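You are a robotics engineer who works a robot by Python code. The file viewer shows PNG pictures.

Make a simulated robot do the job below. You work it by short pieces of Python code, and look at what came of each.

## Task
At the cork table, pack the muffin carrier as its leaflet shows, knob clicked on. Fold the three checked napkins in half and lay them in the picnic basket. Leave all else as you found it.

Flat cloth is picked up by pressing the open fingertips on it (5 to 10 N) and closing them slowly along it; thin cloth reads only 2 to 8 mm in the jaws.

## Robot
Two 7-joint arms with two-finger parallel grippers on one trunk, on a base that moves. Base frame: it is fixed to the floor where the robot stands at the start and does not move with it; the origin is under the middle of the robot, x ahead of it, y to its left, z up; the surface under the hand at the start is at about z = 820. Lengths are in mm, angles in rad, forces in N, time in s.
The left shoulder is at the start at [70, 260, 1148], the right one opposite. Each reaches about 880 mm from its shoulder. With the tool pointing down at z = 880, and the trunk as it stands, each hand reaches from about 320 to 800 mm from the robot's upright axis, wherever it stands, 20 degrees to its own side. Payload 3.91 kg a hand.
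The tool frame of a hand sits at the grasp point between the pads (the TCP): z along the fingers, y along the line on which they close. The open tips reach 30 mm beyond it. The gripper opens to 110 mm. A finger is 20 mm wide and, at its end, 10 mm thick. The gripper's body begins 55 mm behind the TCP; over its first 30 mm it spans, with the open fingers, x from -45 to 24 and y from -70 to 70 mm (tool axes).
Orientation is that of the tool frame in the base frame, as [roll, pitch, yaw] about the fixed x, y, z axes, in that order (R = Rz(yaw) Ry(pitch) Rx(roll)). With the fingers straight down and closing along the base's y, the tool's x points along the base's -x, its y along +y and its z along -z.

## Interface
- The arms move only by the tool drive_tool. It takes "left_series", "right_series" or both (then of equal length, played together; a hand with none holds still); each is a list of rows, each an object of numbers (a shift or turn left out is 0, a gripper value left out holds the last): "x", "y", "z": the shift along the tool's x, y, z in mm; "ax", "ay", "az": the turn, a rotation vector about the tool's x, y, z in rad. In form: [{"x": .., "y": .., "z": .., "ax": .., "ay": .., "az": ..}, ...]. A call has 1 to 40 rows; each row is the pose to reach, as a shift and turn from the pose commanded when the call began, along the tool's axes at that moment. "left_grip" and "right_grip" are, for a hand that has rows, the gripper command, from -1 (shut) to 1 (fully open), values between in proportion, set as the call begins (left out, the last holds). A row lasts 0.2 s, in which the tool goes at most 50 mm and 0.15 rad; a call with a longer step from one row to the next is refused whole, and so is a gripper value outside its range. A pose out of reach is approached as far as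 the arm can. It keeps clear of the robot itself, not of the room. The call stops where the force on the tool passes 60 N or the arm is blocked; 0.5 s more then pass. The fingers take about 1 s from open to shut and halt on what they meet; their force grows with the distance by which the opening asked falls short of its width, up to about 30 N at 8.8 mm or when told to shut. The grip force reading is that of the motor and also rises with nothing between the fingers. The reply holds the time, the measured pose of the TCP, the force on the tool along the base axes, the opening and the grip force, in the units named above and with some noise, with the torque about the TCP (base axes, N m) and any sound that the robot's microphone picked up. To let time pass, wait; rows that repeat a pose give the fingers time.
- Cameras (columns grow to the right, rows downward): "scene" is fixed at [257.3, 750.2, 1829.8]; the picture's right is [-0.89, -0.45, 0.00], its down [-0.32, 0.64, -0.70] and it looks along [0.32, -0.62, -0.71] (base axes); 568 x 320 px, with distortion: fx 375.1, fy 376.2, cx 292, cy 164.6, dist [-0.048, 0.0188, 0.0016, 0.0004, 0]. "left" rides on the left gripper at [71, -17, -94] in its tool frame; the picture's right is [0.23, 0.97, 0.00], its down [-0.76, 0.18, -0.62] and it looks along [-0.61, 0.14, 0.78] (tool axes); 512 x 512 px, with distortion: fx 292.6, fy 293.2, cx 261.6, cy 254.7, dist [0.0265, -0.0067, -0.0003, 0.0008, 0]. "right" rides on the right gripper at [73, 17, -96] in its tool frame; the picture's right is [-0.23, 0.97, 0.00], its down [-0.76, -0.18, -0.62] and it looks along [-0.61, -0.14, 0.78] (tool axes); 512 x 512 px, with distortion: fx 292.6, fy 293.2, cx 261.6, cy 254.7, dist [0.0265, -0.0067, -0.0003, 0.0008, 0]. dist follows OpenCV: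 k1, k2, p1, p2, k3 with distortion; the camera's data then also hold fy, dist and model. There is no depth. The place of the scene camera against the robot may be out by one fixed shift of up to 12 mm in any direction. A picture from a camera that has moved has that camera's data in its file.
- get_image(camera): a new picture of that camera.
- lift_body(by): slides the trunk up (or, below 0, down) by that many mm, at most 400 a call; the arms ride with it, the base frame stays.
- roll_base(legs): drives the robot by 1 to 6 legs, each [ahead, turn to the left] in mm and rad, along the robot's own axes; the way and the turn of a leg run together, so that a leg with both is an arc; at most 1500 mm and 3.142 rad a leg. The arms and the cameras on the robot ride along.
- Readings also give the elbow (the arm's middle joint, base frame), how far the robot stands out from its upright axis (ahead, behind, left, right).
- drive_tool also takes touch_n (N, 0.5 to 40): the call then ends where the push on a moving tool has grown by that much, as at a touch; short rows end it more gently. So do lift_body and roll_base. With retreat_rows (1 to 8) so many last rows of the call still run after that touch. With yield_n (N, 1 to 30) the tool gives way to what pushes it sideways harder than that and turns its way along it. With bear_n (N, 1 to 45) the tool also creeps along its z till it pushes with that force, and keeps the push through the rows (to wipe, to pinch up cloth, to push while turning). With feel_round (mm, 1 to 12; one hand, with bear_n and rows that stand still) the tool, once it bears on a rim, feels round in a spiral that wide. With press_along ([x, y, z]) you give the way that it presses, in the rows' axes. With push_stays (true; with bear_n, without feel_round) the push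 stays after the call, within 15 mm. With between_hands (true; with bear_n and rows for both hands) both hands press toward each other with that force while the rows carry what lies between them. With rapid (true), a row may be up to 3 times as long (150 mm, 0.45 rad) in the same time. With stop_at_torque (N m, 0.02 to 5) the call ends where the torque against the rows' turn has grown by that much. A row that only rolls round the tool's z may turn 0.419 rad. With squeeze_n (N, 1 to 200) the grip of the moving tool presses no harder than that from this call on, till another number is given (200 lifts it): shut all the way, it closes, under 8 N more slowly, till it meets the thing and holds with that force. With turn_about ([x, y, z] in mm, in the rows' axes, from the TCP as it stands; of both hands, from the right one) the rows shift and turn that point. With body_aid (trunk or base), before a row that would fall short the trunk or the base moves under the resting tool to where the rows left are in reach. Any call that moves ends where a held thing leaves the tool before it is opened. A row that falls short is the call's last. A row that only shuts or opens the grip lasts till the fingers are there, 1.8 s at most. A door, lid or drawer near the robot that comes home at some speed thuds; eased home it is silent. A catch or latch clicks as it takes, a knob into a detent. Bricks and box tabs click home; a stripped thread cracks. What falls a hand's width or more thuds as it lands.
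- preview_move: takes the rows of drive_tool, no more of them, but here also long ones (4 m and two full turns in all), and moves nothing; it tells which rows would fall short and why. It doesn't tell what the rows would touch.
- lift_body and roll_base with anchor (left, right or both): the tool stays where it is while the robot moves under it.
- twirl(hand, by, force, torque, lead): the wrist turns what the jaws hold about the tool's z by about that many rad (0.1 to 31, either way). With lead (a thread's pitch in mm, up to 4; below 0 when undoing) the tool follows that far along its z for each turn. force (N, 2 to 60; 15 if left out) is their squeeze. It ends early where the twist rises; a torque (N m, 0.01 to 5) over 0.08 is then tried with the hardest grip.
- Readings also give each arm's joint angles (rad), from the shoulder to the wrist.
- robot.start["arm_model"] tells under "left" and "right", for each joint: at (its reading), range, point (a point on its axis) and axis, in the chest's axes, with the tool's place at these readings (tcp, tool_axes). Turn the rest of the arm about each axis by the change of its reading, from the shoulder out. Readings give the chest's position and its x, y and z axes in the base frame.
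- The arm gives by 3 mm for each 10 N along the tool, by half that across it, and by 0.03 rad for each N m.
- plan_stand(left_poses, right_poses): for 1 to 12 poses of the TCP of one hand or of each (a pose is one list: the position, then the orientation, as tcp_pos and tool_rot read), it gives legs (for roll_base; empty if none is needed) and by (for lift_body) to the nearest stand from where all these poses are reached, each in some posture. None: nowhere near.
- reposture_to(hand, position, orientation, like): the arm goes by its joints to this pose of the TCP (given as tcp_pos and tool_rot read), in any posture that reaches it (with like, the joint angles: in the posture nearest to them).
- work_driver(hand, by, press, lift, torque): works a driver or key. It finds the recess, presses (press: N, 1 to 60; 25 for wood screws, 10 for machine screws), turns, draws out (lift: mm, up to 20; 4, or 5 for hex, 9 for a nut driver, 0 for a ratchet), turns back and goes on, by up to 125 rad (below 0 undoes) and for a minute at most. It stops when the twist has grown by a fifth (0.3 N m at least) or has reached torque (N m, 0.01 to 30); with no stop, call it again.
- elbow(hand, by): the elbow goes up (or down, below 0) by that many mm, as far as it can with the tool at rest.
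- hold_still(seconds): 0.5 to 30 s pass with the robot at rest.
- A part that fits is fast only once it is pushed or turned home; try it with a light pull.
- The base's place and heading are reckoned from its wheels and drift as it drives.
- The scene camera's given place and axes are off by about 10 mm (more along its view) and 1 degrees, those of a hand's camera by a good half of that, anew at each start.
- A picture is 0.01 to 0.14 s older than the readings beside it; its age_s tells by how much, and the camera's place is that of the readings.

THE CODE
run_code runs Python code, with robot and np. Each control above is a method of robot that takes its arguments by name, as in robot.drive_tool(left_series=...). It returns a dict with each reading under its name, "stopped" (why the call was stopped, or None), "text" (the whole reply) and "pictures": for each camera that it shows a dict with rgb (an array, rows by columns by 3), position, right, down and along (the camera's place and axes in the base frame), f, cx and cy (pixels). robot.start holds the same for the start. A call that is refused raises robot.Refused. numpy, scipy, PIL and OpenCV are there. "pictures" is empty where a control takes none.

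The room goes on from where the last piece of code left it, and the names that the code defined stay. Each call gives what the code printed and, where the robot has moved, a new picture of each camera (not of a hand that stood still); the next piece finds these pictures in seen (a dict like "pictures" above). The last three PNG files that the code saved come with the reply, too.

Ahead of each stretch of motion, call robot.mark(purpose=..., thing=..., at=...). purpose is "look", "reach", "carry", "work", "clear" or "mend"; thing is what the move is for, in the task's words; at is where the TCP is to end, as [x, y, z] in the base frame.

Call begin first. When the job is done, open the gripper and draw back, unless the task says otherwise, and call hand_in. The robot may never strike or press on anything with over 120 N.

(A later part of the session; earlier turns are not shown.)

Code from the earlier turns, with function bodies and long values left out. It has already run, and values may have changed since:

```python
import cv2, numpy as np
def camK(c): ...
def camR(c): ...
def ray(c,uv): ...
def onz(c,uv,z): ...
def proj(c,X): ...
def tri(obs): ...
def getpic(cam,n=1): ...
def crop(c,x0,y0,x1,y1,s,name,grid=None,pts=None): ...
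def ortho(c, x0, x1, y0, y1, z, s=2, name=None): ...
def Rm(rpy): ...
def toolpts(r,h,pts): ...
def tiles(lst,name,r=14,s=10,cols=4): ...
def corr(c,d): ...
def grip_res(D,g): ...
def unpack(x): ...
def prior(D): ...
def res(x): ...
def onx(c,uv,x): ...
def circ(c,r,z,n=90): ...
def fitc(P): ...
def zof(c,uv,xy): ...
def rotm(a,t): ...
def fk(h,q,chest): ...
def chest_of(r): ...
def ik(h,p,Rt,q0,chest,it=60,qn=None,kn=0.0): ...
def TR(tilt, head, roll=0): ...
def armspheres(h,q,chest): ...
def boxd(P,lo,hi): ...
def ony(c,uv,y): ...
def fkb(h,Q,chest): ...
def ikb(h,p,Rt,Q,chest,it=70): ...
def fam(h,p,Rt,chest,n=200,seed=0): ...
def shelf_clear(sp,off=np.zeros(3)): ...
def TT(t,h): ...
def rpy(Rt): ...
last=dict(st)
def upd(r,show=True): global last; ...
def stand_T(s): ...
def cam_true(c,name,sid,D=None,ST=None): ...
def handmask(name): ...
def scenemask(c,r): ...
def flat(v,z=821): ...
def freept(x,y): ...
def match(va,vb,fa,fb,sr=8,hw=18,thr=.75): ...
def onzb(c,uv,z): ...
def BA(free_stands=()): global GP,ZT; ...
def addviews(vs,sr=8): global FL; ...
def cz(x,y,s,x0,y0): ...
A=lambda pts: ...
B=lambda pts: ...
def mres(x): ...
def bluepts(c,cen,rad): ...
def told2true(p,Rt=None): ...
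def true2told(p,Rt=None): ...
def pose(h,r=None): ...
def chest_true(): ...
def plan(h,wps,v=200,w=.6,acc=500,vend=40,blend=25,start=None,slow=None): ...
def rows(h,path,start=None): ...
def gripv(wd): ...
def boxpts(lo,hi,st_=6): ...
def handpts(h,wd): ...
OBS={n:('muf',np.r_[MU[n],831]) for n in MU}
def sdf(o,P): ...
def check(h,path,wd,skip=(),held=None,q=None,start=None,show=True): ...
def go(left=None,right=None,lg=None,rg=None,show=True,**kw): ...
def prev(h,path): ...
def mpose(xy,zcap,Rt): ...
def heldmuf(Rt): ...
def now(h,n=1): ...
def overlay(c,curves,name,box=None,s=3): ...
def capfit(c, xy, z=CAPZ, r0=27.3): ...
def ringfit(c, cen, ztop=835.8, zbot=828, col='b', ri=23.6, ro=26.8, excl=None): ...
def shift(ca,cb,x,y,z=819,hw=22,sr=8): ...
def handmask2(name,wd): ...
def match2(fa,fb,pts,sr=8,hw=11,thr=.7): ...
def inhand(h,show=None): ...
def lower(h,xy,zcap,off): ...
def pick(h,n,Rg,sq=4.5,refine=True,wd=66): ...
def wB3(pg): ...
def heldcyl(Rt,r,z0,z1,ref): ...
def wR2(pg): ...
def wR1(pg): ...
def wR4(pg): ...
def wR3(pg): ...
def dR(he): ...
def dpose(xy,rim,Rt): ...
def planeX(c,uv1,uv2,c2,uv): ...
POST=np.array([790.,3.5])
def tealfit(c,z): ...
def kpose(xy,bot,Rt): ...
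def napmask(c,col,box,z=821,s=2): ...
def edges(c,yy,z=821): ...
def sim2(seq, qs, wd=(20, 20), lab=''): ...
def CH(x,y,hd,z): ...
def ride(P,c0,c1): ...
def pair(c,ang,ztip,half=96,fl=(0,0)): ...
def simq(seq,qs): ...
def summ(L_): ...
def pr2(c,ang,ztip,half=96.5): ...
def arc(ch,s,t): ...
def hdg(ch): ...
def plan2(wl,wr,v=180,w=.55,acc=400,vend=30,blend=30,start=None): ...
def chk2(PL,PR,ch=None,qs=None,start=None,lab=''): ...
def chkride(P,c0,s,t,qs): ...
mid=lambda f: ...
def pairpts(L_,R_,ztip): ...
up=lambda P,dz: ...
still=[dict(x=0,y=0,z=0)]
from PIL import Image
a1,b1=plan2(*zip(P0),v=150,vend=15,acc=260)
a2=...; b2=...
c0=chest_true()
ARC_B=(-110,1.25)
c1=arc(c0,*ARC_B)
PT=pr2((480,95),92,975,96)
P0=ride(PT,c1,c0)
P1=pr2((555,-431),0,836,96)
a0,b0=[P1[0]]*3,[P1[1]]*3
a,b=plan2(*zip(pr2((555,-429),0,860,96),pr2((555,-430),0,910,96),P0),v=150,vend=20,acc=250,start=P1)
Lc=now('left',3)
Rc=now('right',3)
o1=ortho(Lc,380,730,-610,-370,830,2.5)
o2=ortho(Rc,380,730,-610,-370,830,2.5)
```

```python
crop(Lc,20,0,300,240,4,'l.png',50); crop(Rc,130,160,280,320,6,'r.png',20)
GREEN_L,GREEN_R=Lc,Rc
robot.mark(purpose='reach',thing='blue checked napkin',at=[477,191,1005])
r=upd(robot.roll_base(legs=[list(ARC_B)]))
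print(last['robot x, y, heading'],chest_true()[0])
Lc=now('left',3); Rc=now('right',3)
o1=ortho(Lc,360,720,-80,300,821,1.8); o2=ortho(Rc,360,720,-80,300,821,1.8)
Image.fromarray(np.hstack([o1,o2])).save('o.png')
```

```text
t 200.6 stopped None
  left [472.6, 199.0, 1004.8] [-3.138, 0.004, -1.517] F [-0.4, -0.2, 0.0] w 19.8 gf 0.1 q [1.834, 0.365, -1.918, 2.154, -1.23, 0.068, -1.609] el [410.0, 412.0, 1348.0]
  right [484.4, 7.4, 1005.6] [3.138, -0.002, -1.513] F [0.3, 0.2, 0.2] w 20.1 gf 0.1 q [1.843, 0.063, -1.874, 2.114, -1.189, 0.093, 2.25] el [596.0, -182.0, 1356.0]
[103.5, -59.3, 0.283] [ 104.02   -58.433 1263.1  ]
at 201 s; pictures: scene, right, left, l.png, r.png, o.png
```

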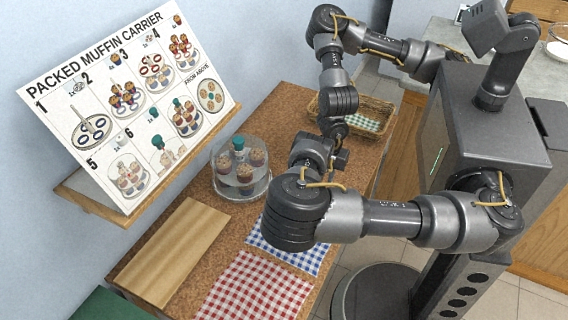

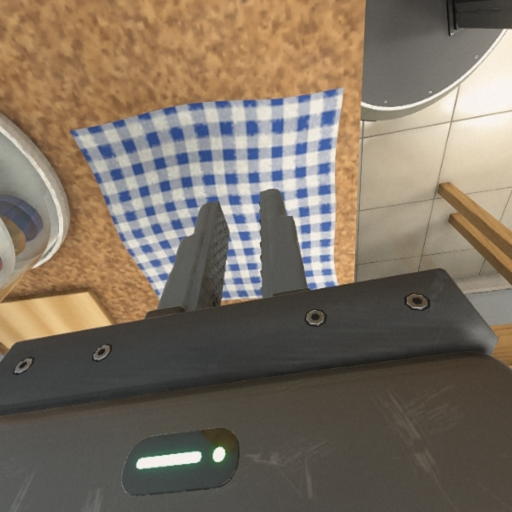

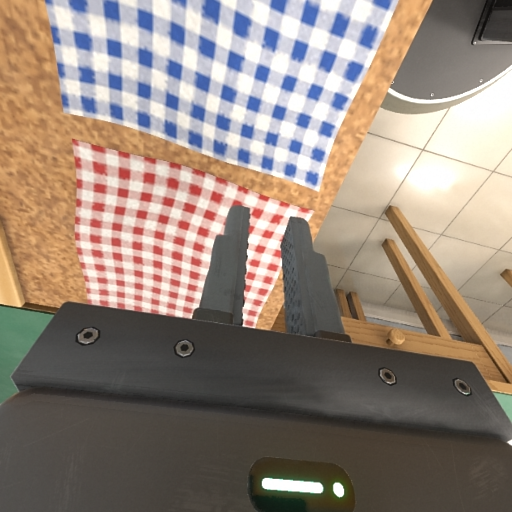

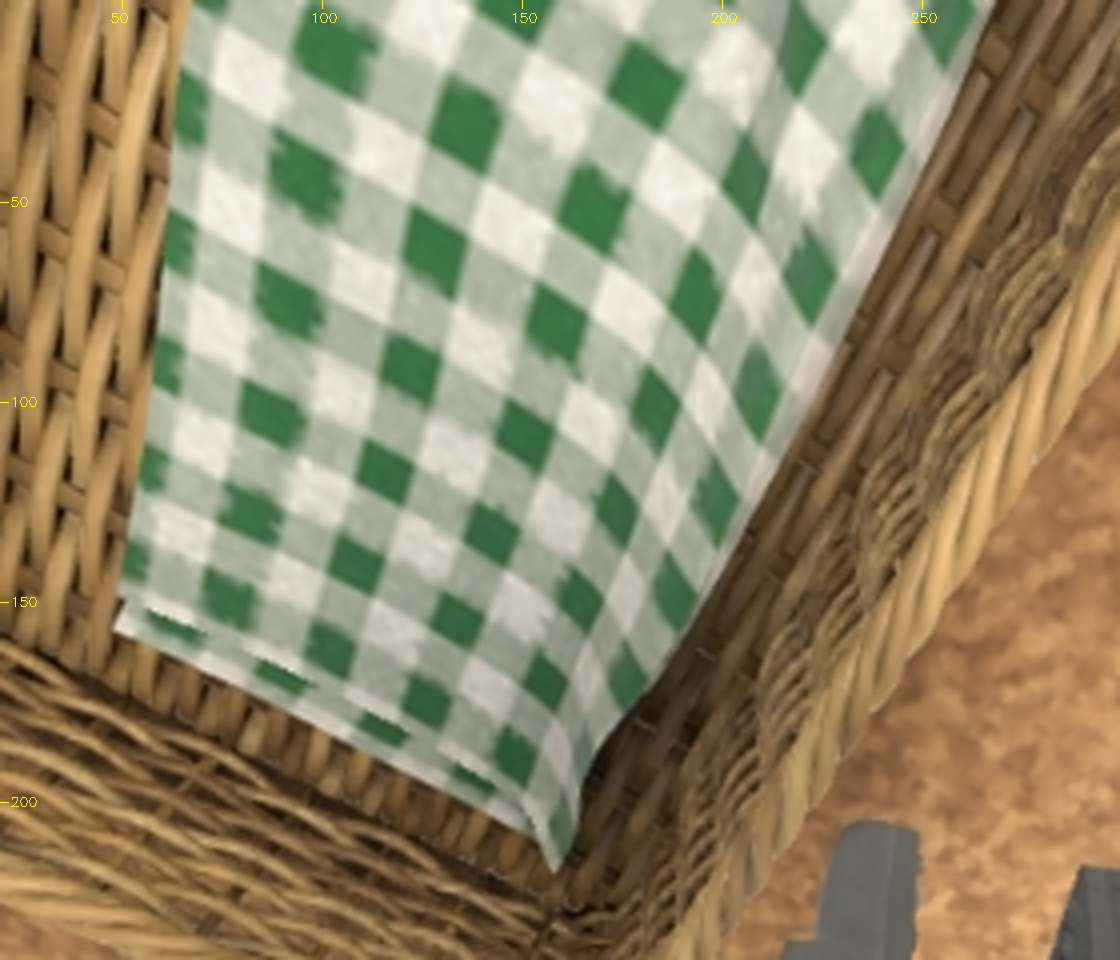

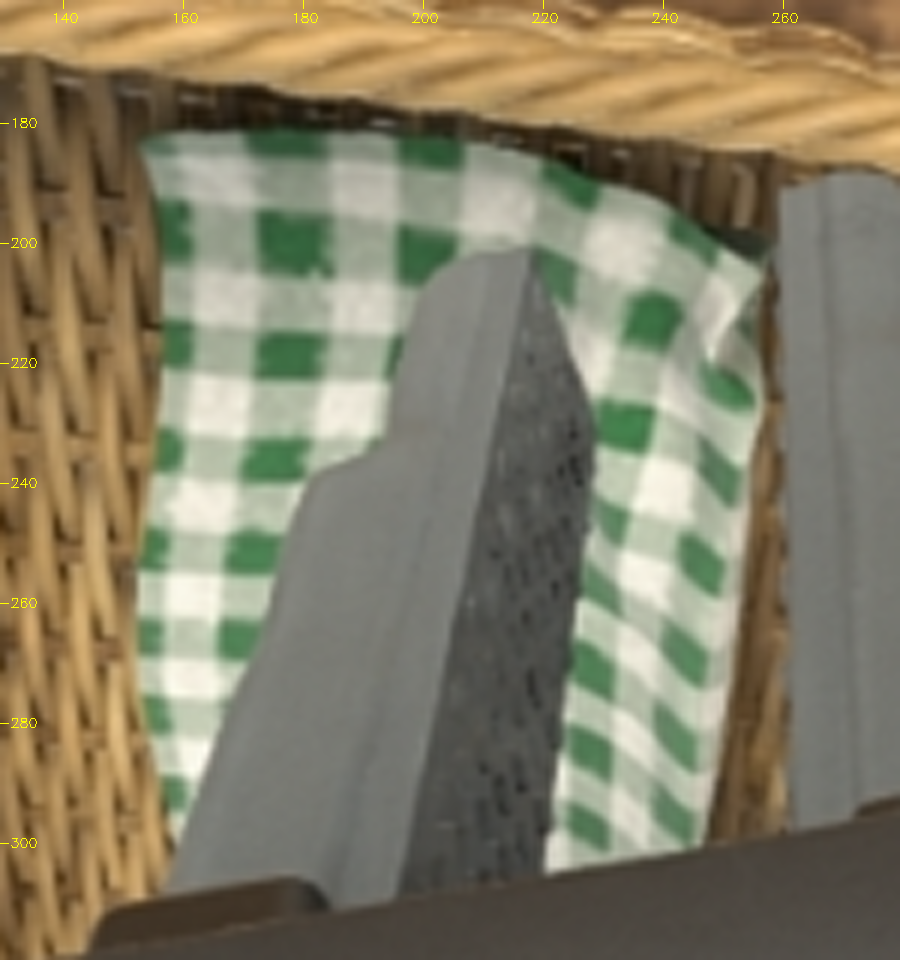

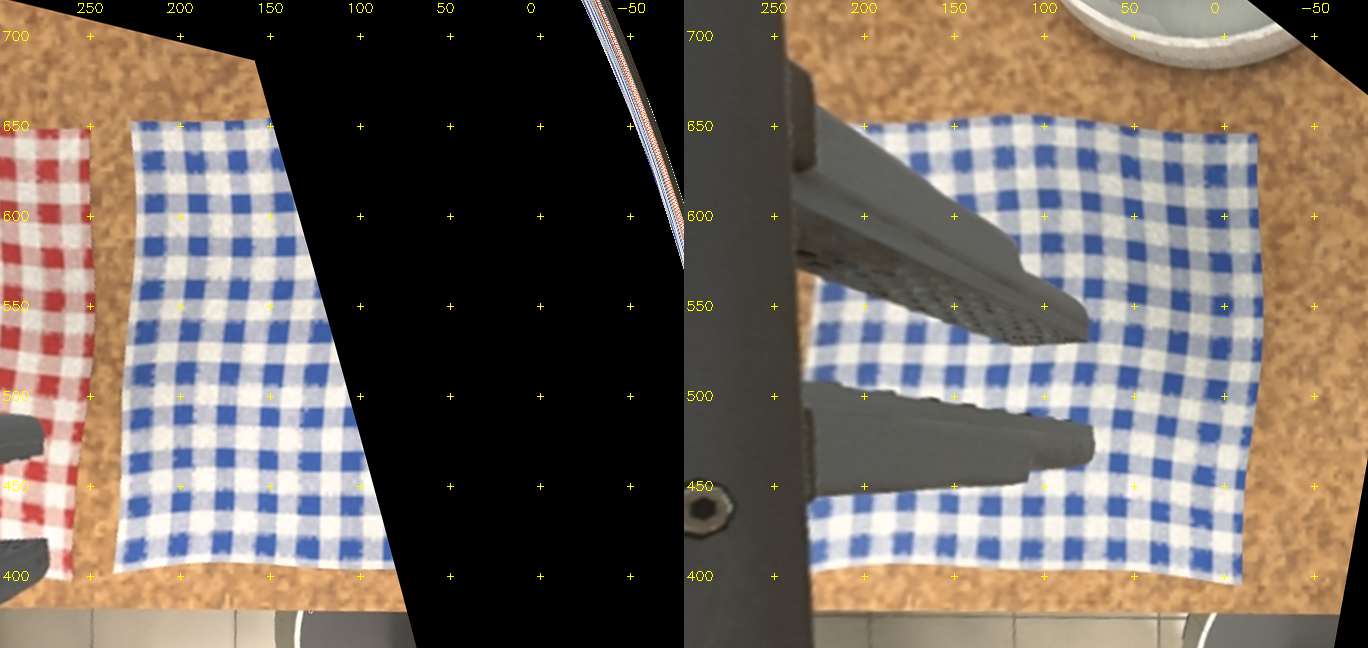

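```python
for yy in (215,203,190): print('L',yy,edges(Lc,yy),edges(Rc,yy))
for yy in (100,): print('M',yy,edges(Lc,yy),edges(Rc,yy))
for yy in (20,8,-2): print('R',yy,edges(Rc,yy))
o1=ortho(Lc,385,670,160,270,821,4); o2=ortho(Rc,385,670,-50,60,821,4)
Image.fromarray(np.hstack([o1,o2])).save('o.png')
```

```text
L 215 (np.float64(405.0), np.float64(654.0)) (np.float64(404.5), np.float64(654.5))
L 203 (np.float64(406.0), np.float64(653.5)) (np.float64(405.5), np.float64(652.5))
L 190 (np.float64(407.5), np.float64(653.5)) (np.float64(406.5), np.float64(652.5))
M 100 (np.float64(403.5), None) (np.float64(403.5), np.float64(657.5))
R 20 (np.float64(399.0), np.float64(647.0))
R 8 (np.float64(397.0), np.float64(647.5))
R -2 (np.float64(395.5), np.float64(647.0))
at 201 s; pictures: o.png
```

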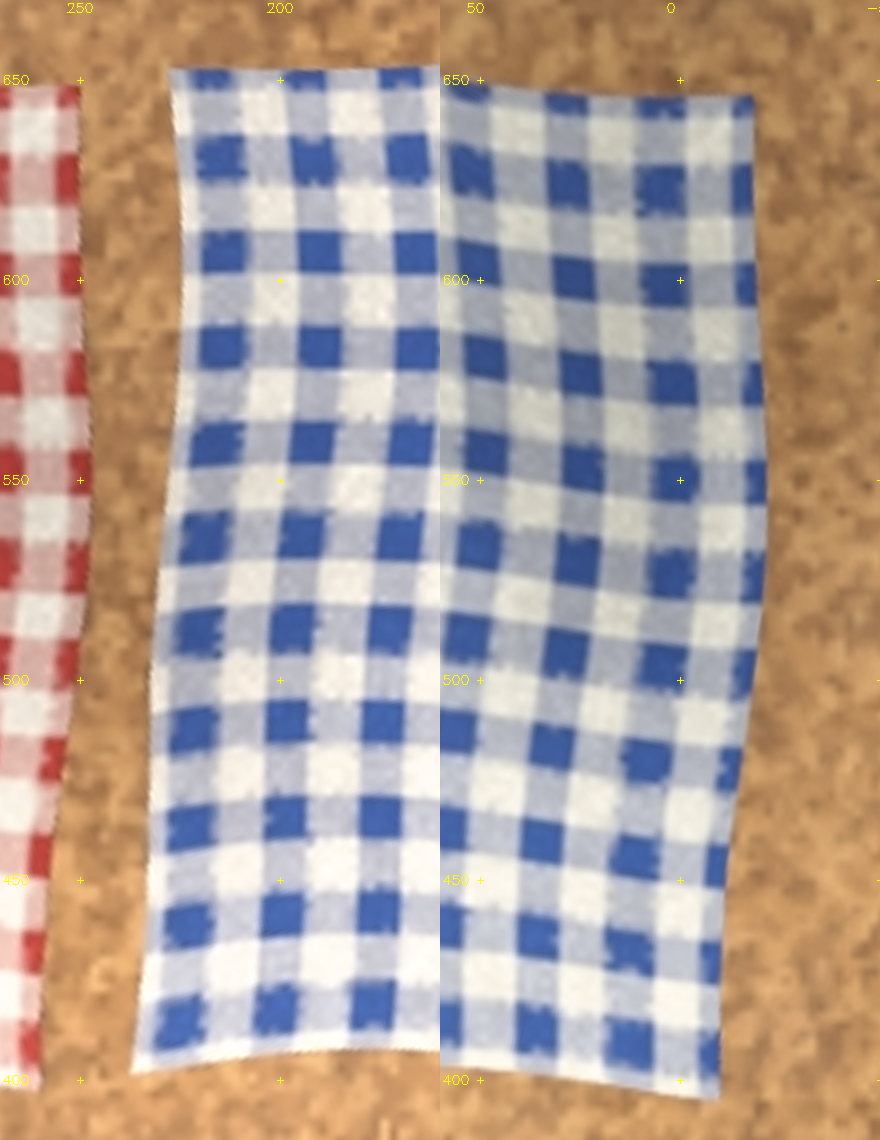

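```python
Lxy,Rxy=(529.7,206.5),(522.0,2.0)
PP=pairpts(Lxy,Rxy,825)
cen=(np.array(Lxy)+Rxy)/2; dd=np.array(Lxy)-Rxy; ang=np.degrees(np.arctan2(dd[1],dd[0])); HALF=np.linalg.norm(dd)/2; print(cen,ang,HALF)
robot.mark(purpose='reach',thing='blue checked napkin',at=[530,206,851])
a,b=plan2(*zip(up(PP,45),PP),v=150,vend=20,acc=300); chk2(a,b)
r=go(left=a,right=b,lg=42,rg=42)
Lc=now('left',2); Rc=now('right',2)
print(edges(Lc,190),edges(Rc,0))
```

```text
[525.85 104.25] 87.84367144935767 102.32245599085276
 8 rows err [0. 0.] margin [0.24 0.28] mutual 40 env 115 qL [ 1.54  0.28 -2.08  1.72 -1.07 -0.1  -2.03] qR [ 1.54  0.07 -2.09  1.82 -1.07 -0.15  2.04]
t 202.5 stopped None
  left [529.6, 207.0, 854.3] [-3.142, 0.0, -1.606] F [-0.4, 0.0, 0.1] w 41.8 gf 0.1 q [1.529, 0.281, -2.059, 1.716, -1.08, -0.11, -2.04] el [433.0, 388.0, 1234.0]
  right [522.0, 2.1, 854.9] [3.14, -0.003, -1.606] F [0.0, 0.1, 0.4] w 42.2 gf 0.0 q [1.534, 0.068, -2.08, 1.822, -1.082, -0.155, 2.039] el [607.0, -184.0, 1235.0]
   ["left joints allow a turn about the tool's z of: [1.047, -5.061]", "right joints allow a turn about the tool's z of: [1.047, -5.236]"]
(np.float64(407.5), np.float64(653.0)) (np.float64(396.0), np.float64(647.5))
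at 203 s; pictures: scene, right, left
```

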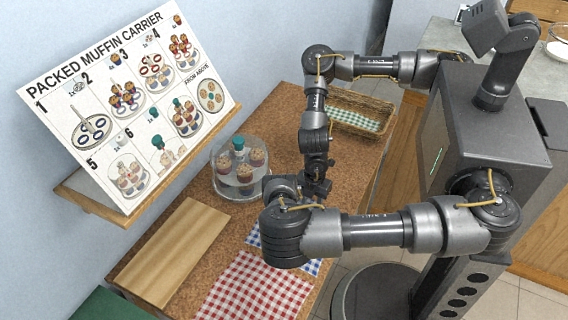

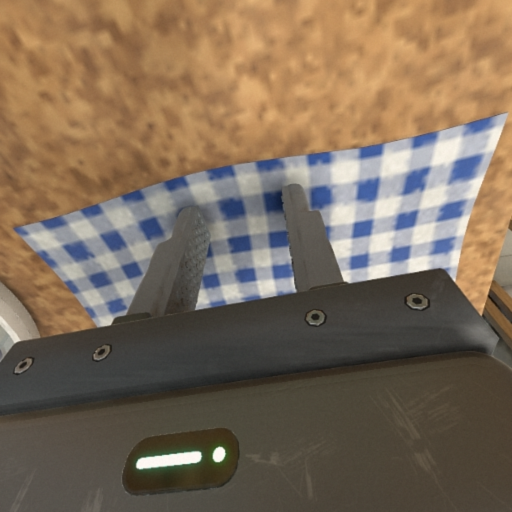

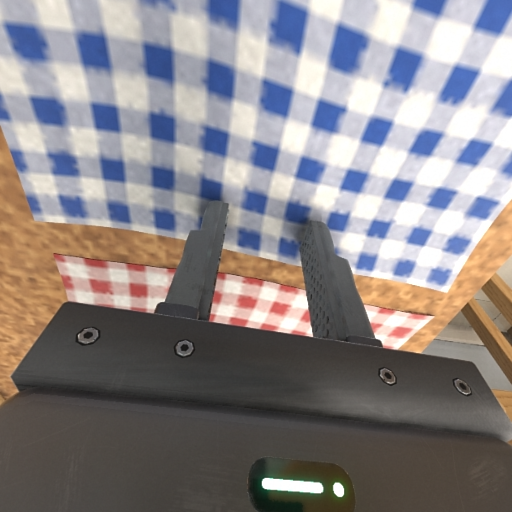

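```python
robot.mark(purpose='work',thing='blue checked napkin: pinch up its centre line',at=[530,206,850])
r=upd(robot.drive_tool(left_series=still*3,right_series=still*3,bear_n=7))
r=upd(robot.drive_tool(left_series=still*8,right_series=still*8,bear_n=7,left_grip=-1,right_grip=-1,squeeze_n=7.9))
```

```text
t 203.4 stopped None
  left [529.2, 206.8, 850.5] [-3.14, 0.002, -1.606] F [-0.7, 0.1, 4.6] w 41.8 gf 0.1 q [1.52, 0.279, -2.061, 1.705, -1.075, -0.115, -2.047] el [434.0, 387.0, 1230.0]
  right [522.0, 2.1, 850.9] [-3.142, -0.002, -1.604] F [1.1, -0.3, 6.0] w 41.8 gf 0.0 q [1.524, 0.066, -2.086, 1.81, -1.079, -0.161, 2.03] el [606.0, -183.0, 1231.0]
   ["left joints allow a turn about the tool's z of: [1.047, -5.061]", "right joints allow a turn about the tool's z of: [1.047, -5.236]"]
t 208.0 stopped None
  left [529.7, 205.7, 850.4] [3.142, 0.003, -1.609] F [-1.7, -0.2, 6.9] w 2.3 gf 10.2 q [1.52, 0.274, -2.061, 1.7, -1.079, -0.112, -2.047] el [434.9, 386.0, 1230.0]
  right [521.7, 2.1, 850.9] [-3.14, -0.002, -1.604] F [1.7, -0.4, 7.5] w 2.3 gf 10.5 q [1.524, 0.066, -2.082, 1.812, -1.082, -0.164, 2.03] el [606.0, -183.0, 1230.0]
   ["left joints allow a turn about the tool's z of: [1.047, -5.061]", "right joints allow a turn about the tool's z of: [1.047, -5.236]"]
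at 208 s; pictures: scene, right, left
```

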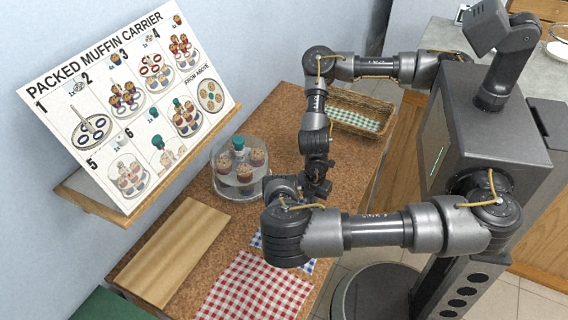

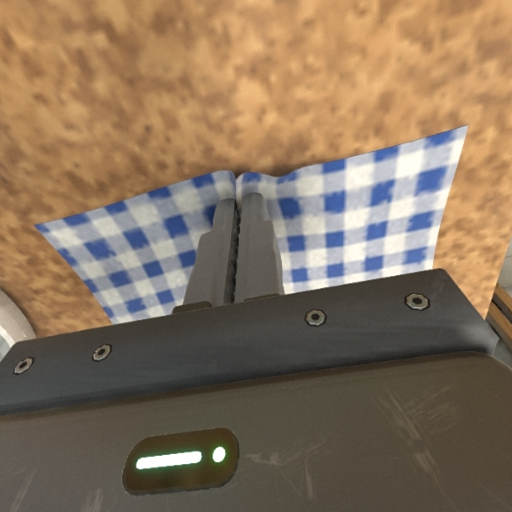

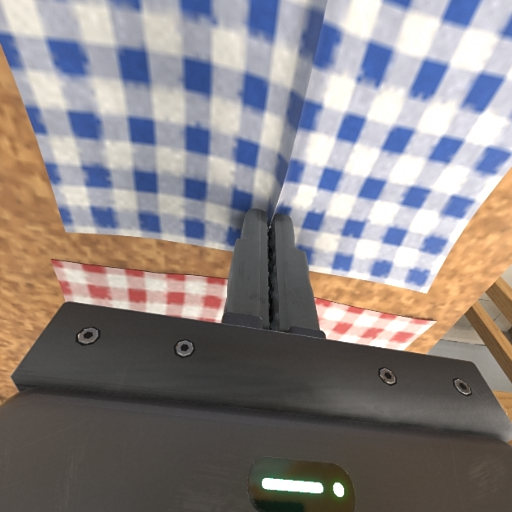

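```python
Lc=now('left',3); Rc=now('right',3)
print(onz(Rc,(35,226),821).round(),onz(Rc,(467,125),821).round(),onz(Lc,(65,232),821).round(),onz(Lc,(428,291),821).round())
crop(Rc,170,140,330,260,6,'r.png',20)
c1=chest_true(); 
for cxy,an in [((470,90),92),((450,80),95),((440,80),100)]:
    PT=pr2(cxy,an,1012,HALF-1.5)
    a,b=plan2(*zip(pr2(cen,ang,880,HALF-1),pr2(cen,ang,940,HALF-1.5),PT),v=120,vend=20,acc=200)
    qs=chk2(a,b)
    e=chkride(PT,c1,110,-1.27,qs)
    d=[]
    for f in np.linspace(0,1,41):
        P=ride(PT,c1,arc(c1,110*f,-1.27*f)); u=(P[0][0]-P[1][0])[:2]; u/=np.linalg.norm(u)
        pts=[P[1][0][:2]-25*u+k*u*250/20 for k in range(21)]
        d.append(min(np.linalg.norm(p-POST[:2]) for p in pts))
    print('cloth min dist to post',round(min(d)))
```

```text
[631. -17. 821.] [414. -11. 821.] [636. 229. 821.] [418. 235. 821.]
 12 rows err [0. 0.] margin [0.19 0.25] mutual 50 env 115 qL [ 1.89  0.37 -1.84  2.19 -1.27  0.16 -1.58] qR [ 1.91  0.11 -1.8   2.21 -1.22  0.16  2.34]
ride err [0. 0.] margin [0.19 0.25] mutual 47 env 59 to [ 199.  -95. 1264.] -0.99 [ 545. -368. 1042.] [ 355. -434. 1042.]
cloth min dist to post 188
 13 rows err [0. 0.] margin [0.2  0.23] mutual 49 env 115 qL [ 1.89  0.35 -1.83  2.29 -1.27  0.14 -1.41] qR [ 1.91  0.11 -1.79  2.28 -1.21  0.14  2.35]
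ride err [0. 0.] margin [0.2  0.22] mutual 47 env 64 to [ 199.  -95. 1264.] -0.99 [ 528. -347. 1042.] [ 341. -423. 1042.]
cloth min dist to post 213
 14 rows err [0. 0.] margin [0.15 0.23] mutual 49 env 115 qL [ 1.9   0.35 -1.82  2.36 -1.26  0.13 -1.25] qR [ 1.92  0.1  -1.8   2.28 -1.21  0.14  2.27]
ride err [0. 0.] margin [0.13 0.22] mutual 47 env 65 to [ 199.  -95. 1264.] -0.99 [ 521. -329. 1042.] [ 342. -422. 1042.]
cloth min dist to post 228
at 208 s; pictures: r.png
```

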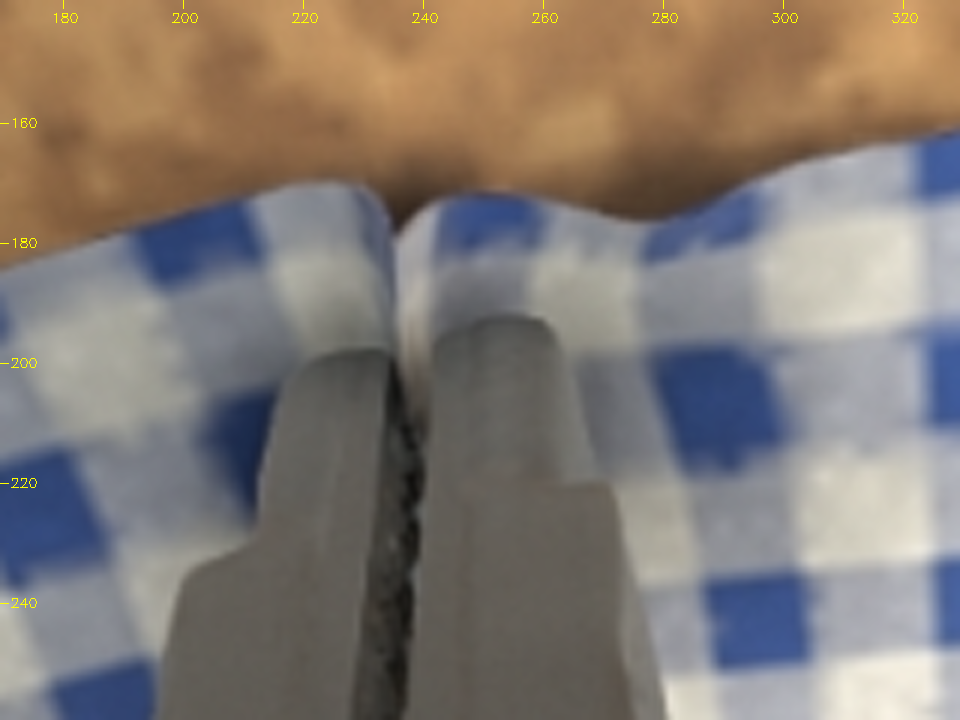

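```python
PT=pr2((485,94),91,1018,HALF-1.5)
robot.mark(purpose='work',thing='blue checked napkin: lift the fold so the halves fall together',at=[float(v) for v in PT[0][0].round()])
a,b=plan2(*zip(pr2(cen,ang,880,HALF-1),pr2(cen,ang,952,HALF-1.5),PT),v=110,vend=20,acc=200); qs=chk2(a,b); e=chkride(PT,c1,110,-1.27,qs)
r=go(left=a,right=b,lg=0,rg=0,squeeze_n=200)
Rc=now('right',4); crop(Rc,170,90,310,230,7,'r.png',20)
```

```text
13 rows err [0. 0.] margin [0.19 0.24] mutual 50 env 115 qL [ 1.9   0.37 -1.85  2.12 -1.28  0.18 -1.66] qR [ 1.92  0.12 -1.8   2.17 -1.22  0.18  2.3 ]
ride err [0. 0.] margin [0.19 0.24] mutual 47 env 61 to [ 199.  -95. 1264.] -0.99 [ 554. -383. 1048.] [ 363. -446. 1048.]
t 211.0 stopped None
  left [482.8, 196.2, 1044.2] [-3.14, -0.005, -1.548] F [-0.5, -0.2, -0.3] w 1.9 gf 10.0 q [1.936, 0.363, -1.908, 2.133, -1.215, 0.182, -1.653] el [400.0, 408.0, 1383.0]
  right [487.4, -7.1, 1045.7] [-3.142, 0.002, -1.555] F [0.3, 0.4, -0.1] w 1.9 gf 30.3 q [1.911, 0.126, -1.796, 2.175, -1.23, 0.176, 2.306] el [594.0, -207.0, 1383.0]
   ["left joints allow a turn about the tool's z of: [1.396, -4.538]", "right joints allow a turn about the tool's z of: [0.698, -5.236]"]
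at 211 s; pictures: scene, right, left, r.png
```

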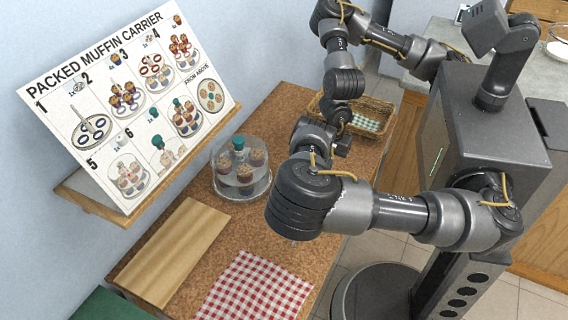

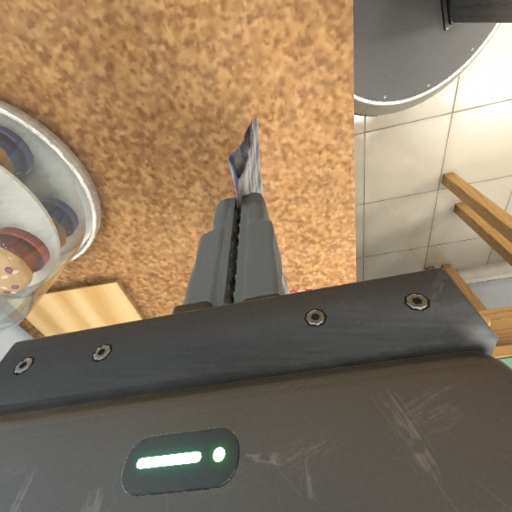

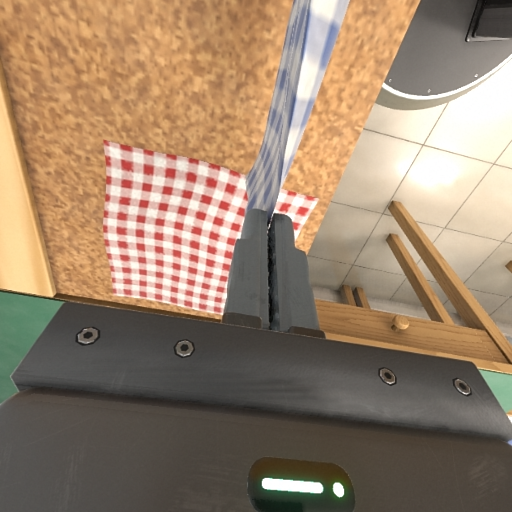

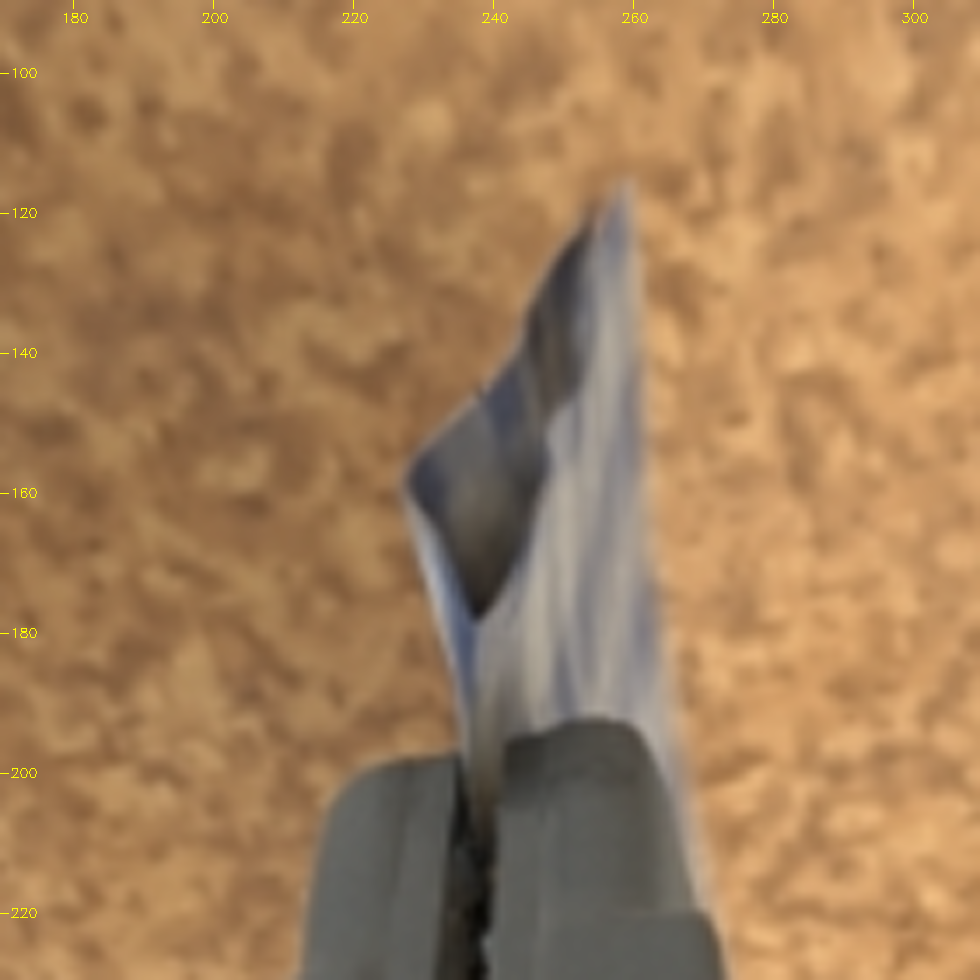

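```python
robot.mark(purpose='carry',thing='blue checked napkin to the picnic basket',at=[554,-383,1046])
r=upd(robot.roll_base(legs=[[110,-1.26]]))
print(last['robot x, y, heading'],chest_true()[0])
Lc=now('left',3); Rc=now('right',3)
o1=ortho(Lc,380,730,-610,-370,830,2.5); o2=ortho(Rc,380,730,-610,-370,830,2.5)
Image.fromarray(np.hstack([o1,o2])).save('o.png')
```

```text
t 215.1 stopped None
  left [555.8, -384.8, 1044.5] [-3.14, -0.007, -2.826] F [-1.2, 0.2, -0.1] w 1.9 gf 10.0 q [1.936, 0.365, -1.906, 2.131, -1.215, 0.183, -1.655] el [735.0, -244.0, 1383.0]
  right [362.7, -448.2, 1045.2] [3.142, 0.002, -2.833] F [0.8, 0.0, 0.2] w 1.9 gf 30.0 q [1.909, 0.126, -1.798, 2.171, -1.23, 0.175, 2.302] el [202.0, -607.0, 1382.0]
[201.5, -97.1, -0.997] [ 201.261  -95.587 1262.6  ]
at 215 s; pictures: scene, right, left, o.png
```

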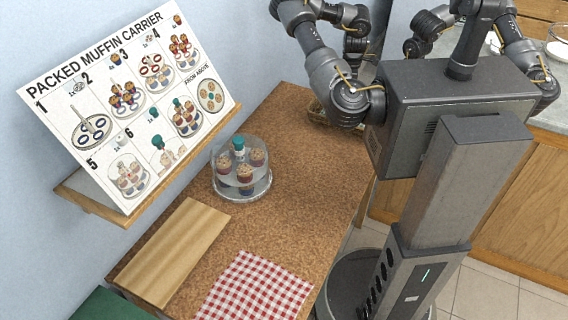

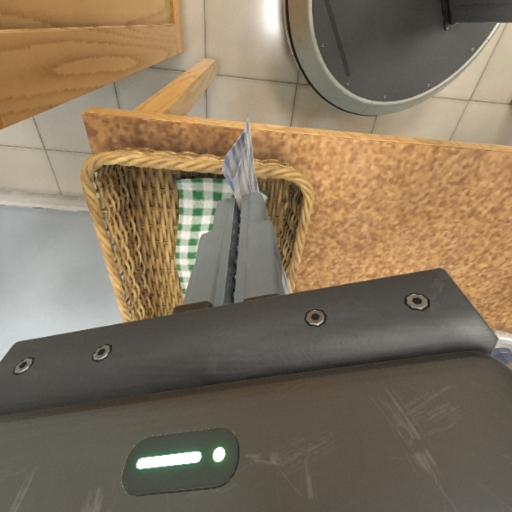

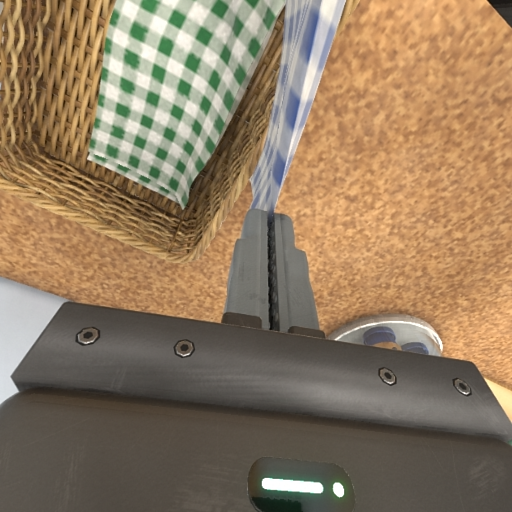

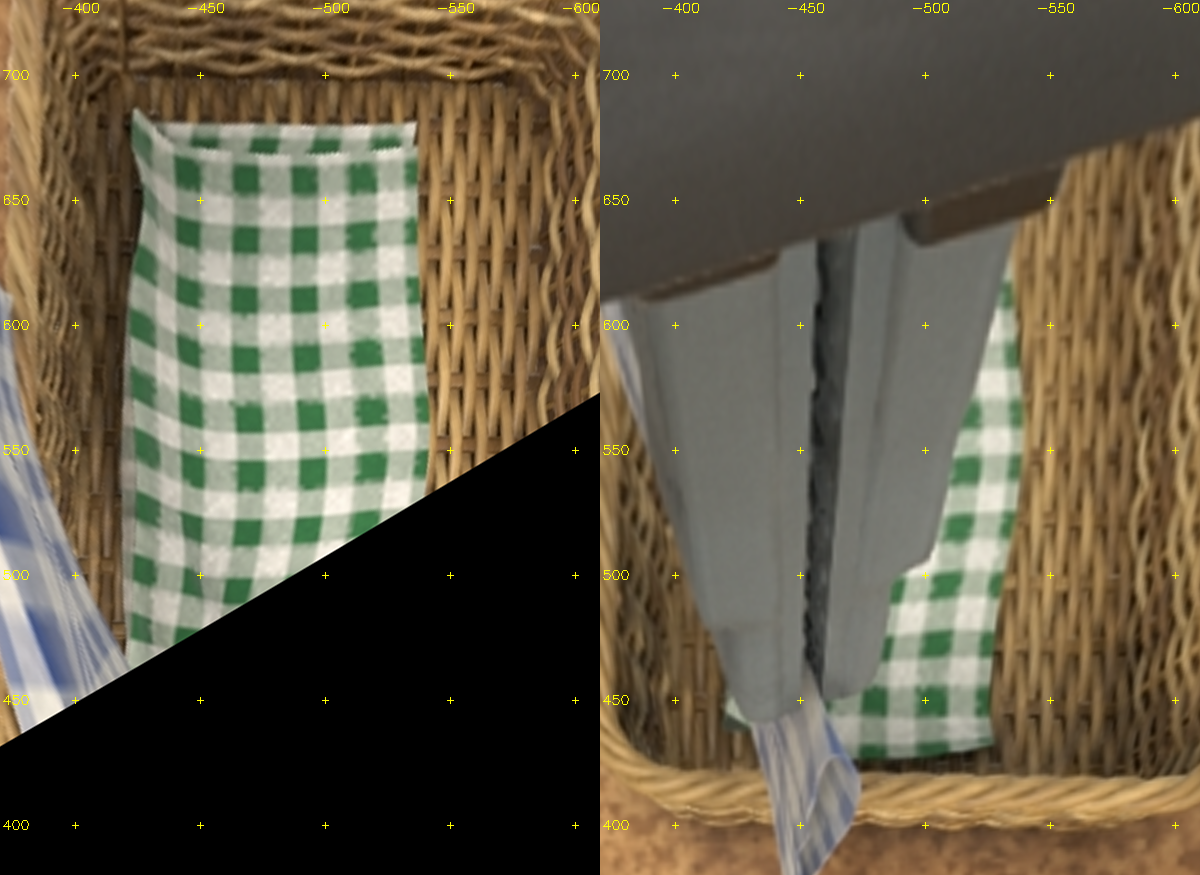

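```python
H2=HALF-1.2
robot.mark(purpose='carry',thing='blue checked napkin into the picnic basket',at=[656,-553,868])
P1=pr2((555,-404),0,1005,H2)
a1,b1=plan2(*zip(pr2((535,-405),4,1014,H2),P1,pr2((555,-410),0,978,H2)),v=140,vend=30,acc=260,blend=20)
P2=pr2((555,-410),0,978,H2)
a2,b2=plan2(*zip(pr2((555,-435),0,955,H2),pr2((555,-484),0,920,H2),pr2((555,-553),0,838,H2)),v=110,vend=20,acc=300,blend=15,start=P2)
chk2(a1+a2,b1+b2)
r=go(left=a1+a2,right=b1+b2,lg=0,rg=0)
Lc=now('left',3); Rc=now('right',3)
o1=ortho(Lc,380,730,-610,-370,832,2.5); o2=ortho(Rc,380,730,-610,-370,832,2.5)
Image.fromarray(np.hstack([o1,o2])).save('o.png')
crop(Rc,180,60,512,320,3,'r.png',50)
```

```text
18 rows err [0. 0.] margin [0.25 0.22] mutual 50 env 125 qL [ 1.55  0.05 -2.21  0.98 -1.01  0.33 -2.69] qR [ 1.58 -0.02 -2.12  1.41 -1.03  0.1   2.02]
t 219.7 stopped None
  left [657.3, -552.3, 868.2] [3.14, 0.0, -3.14] F [-0.4, 0.7, -0.1] w 2.3 gf 10.3 q [1.55, 0.052, -2.192, 0.97, -1.026, 0.318, -2.698] el [659.0, -334.0, 1237.0]
  right [455.1, -553.1, 867.6] [-3.14, 0.0, -3.14] F [0.4, -0.1, 0.6] w 1.9 gf 30.3 q [1.583, -0.019, -2.121, 1.408, -1.028, 0.094, 2.021] el [255.0, -595.0, 1251.0]
   ["left joints allow a turn about the tool's z of: [0.524, -6.109]", "right joints allow a turn about the tool's z of: [1.222, -5.236]"]
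at 220 s; pictures: scene, right, left, o.png, r.png
```

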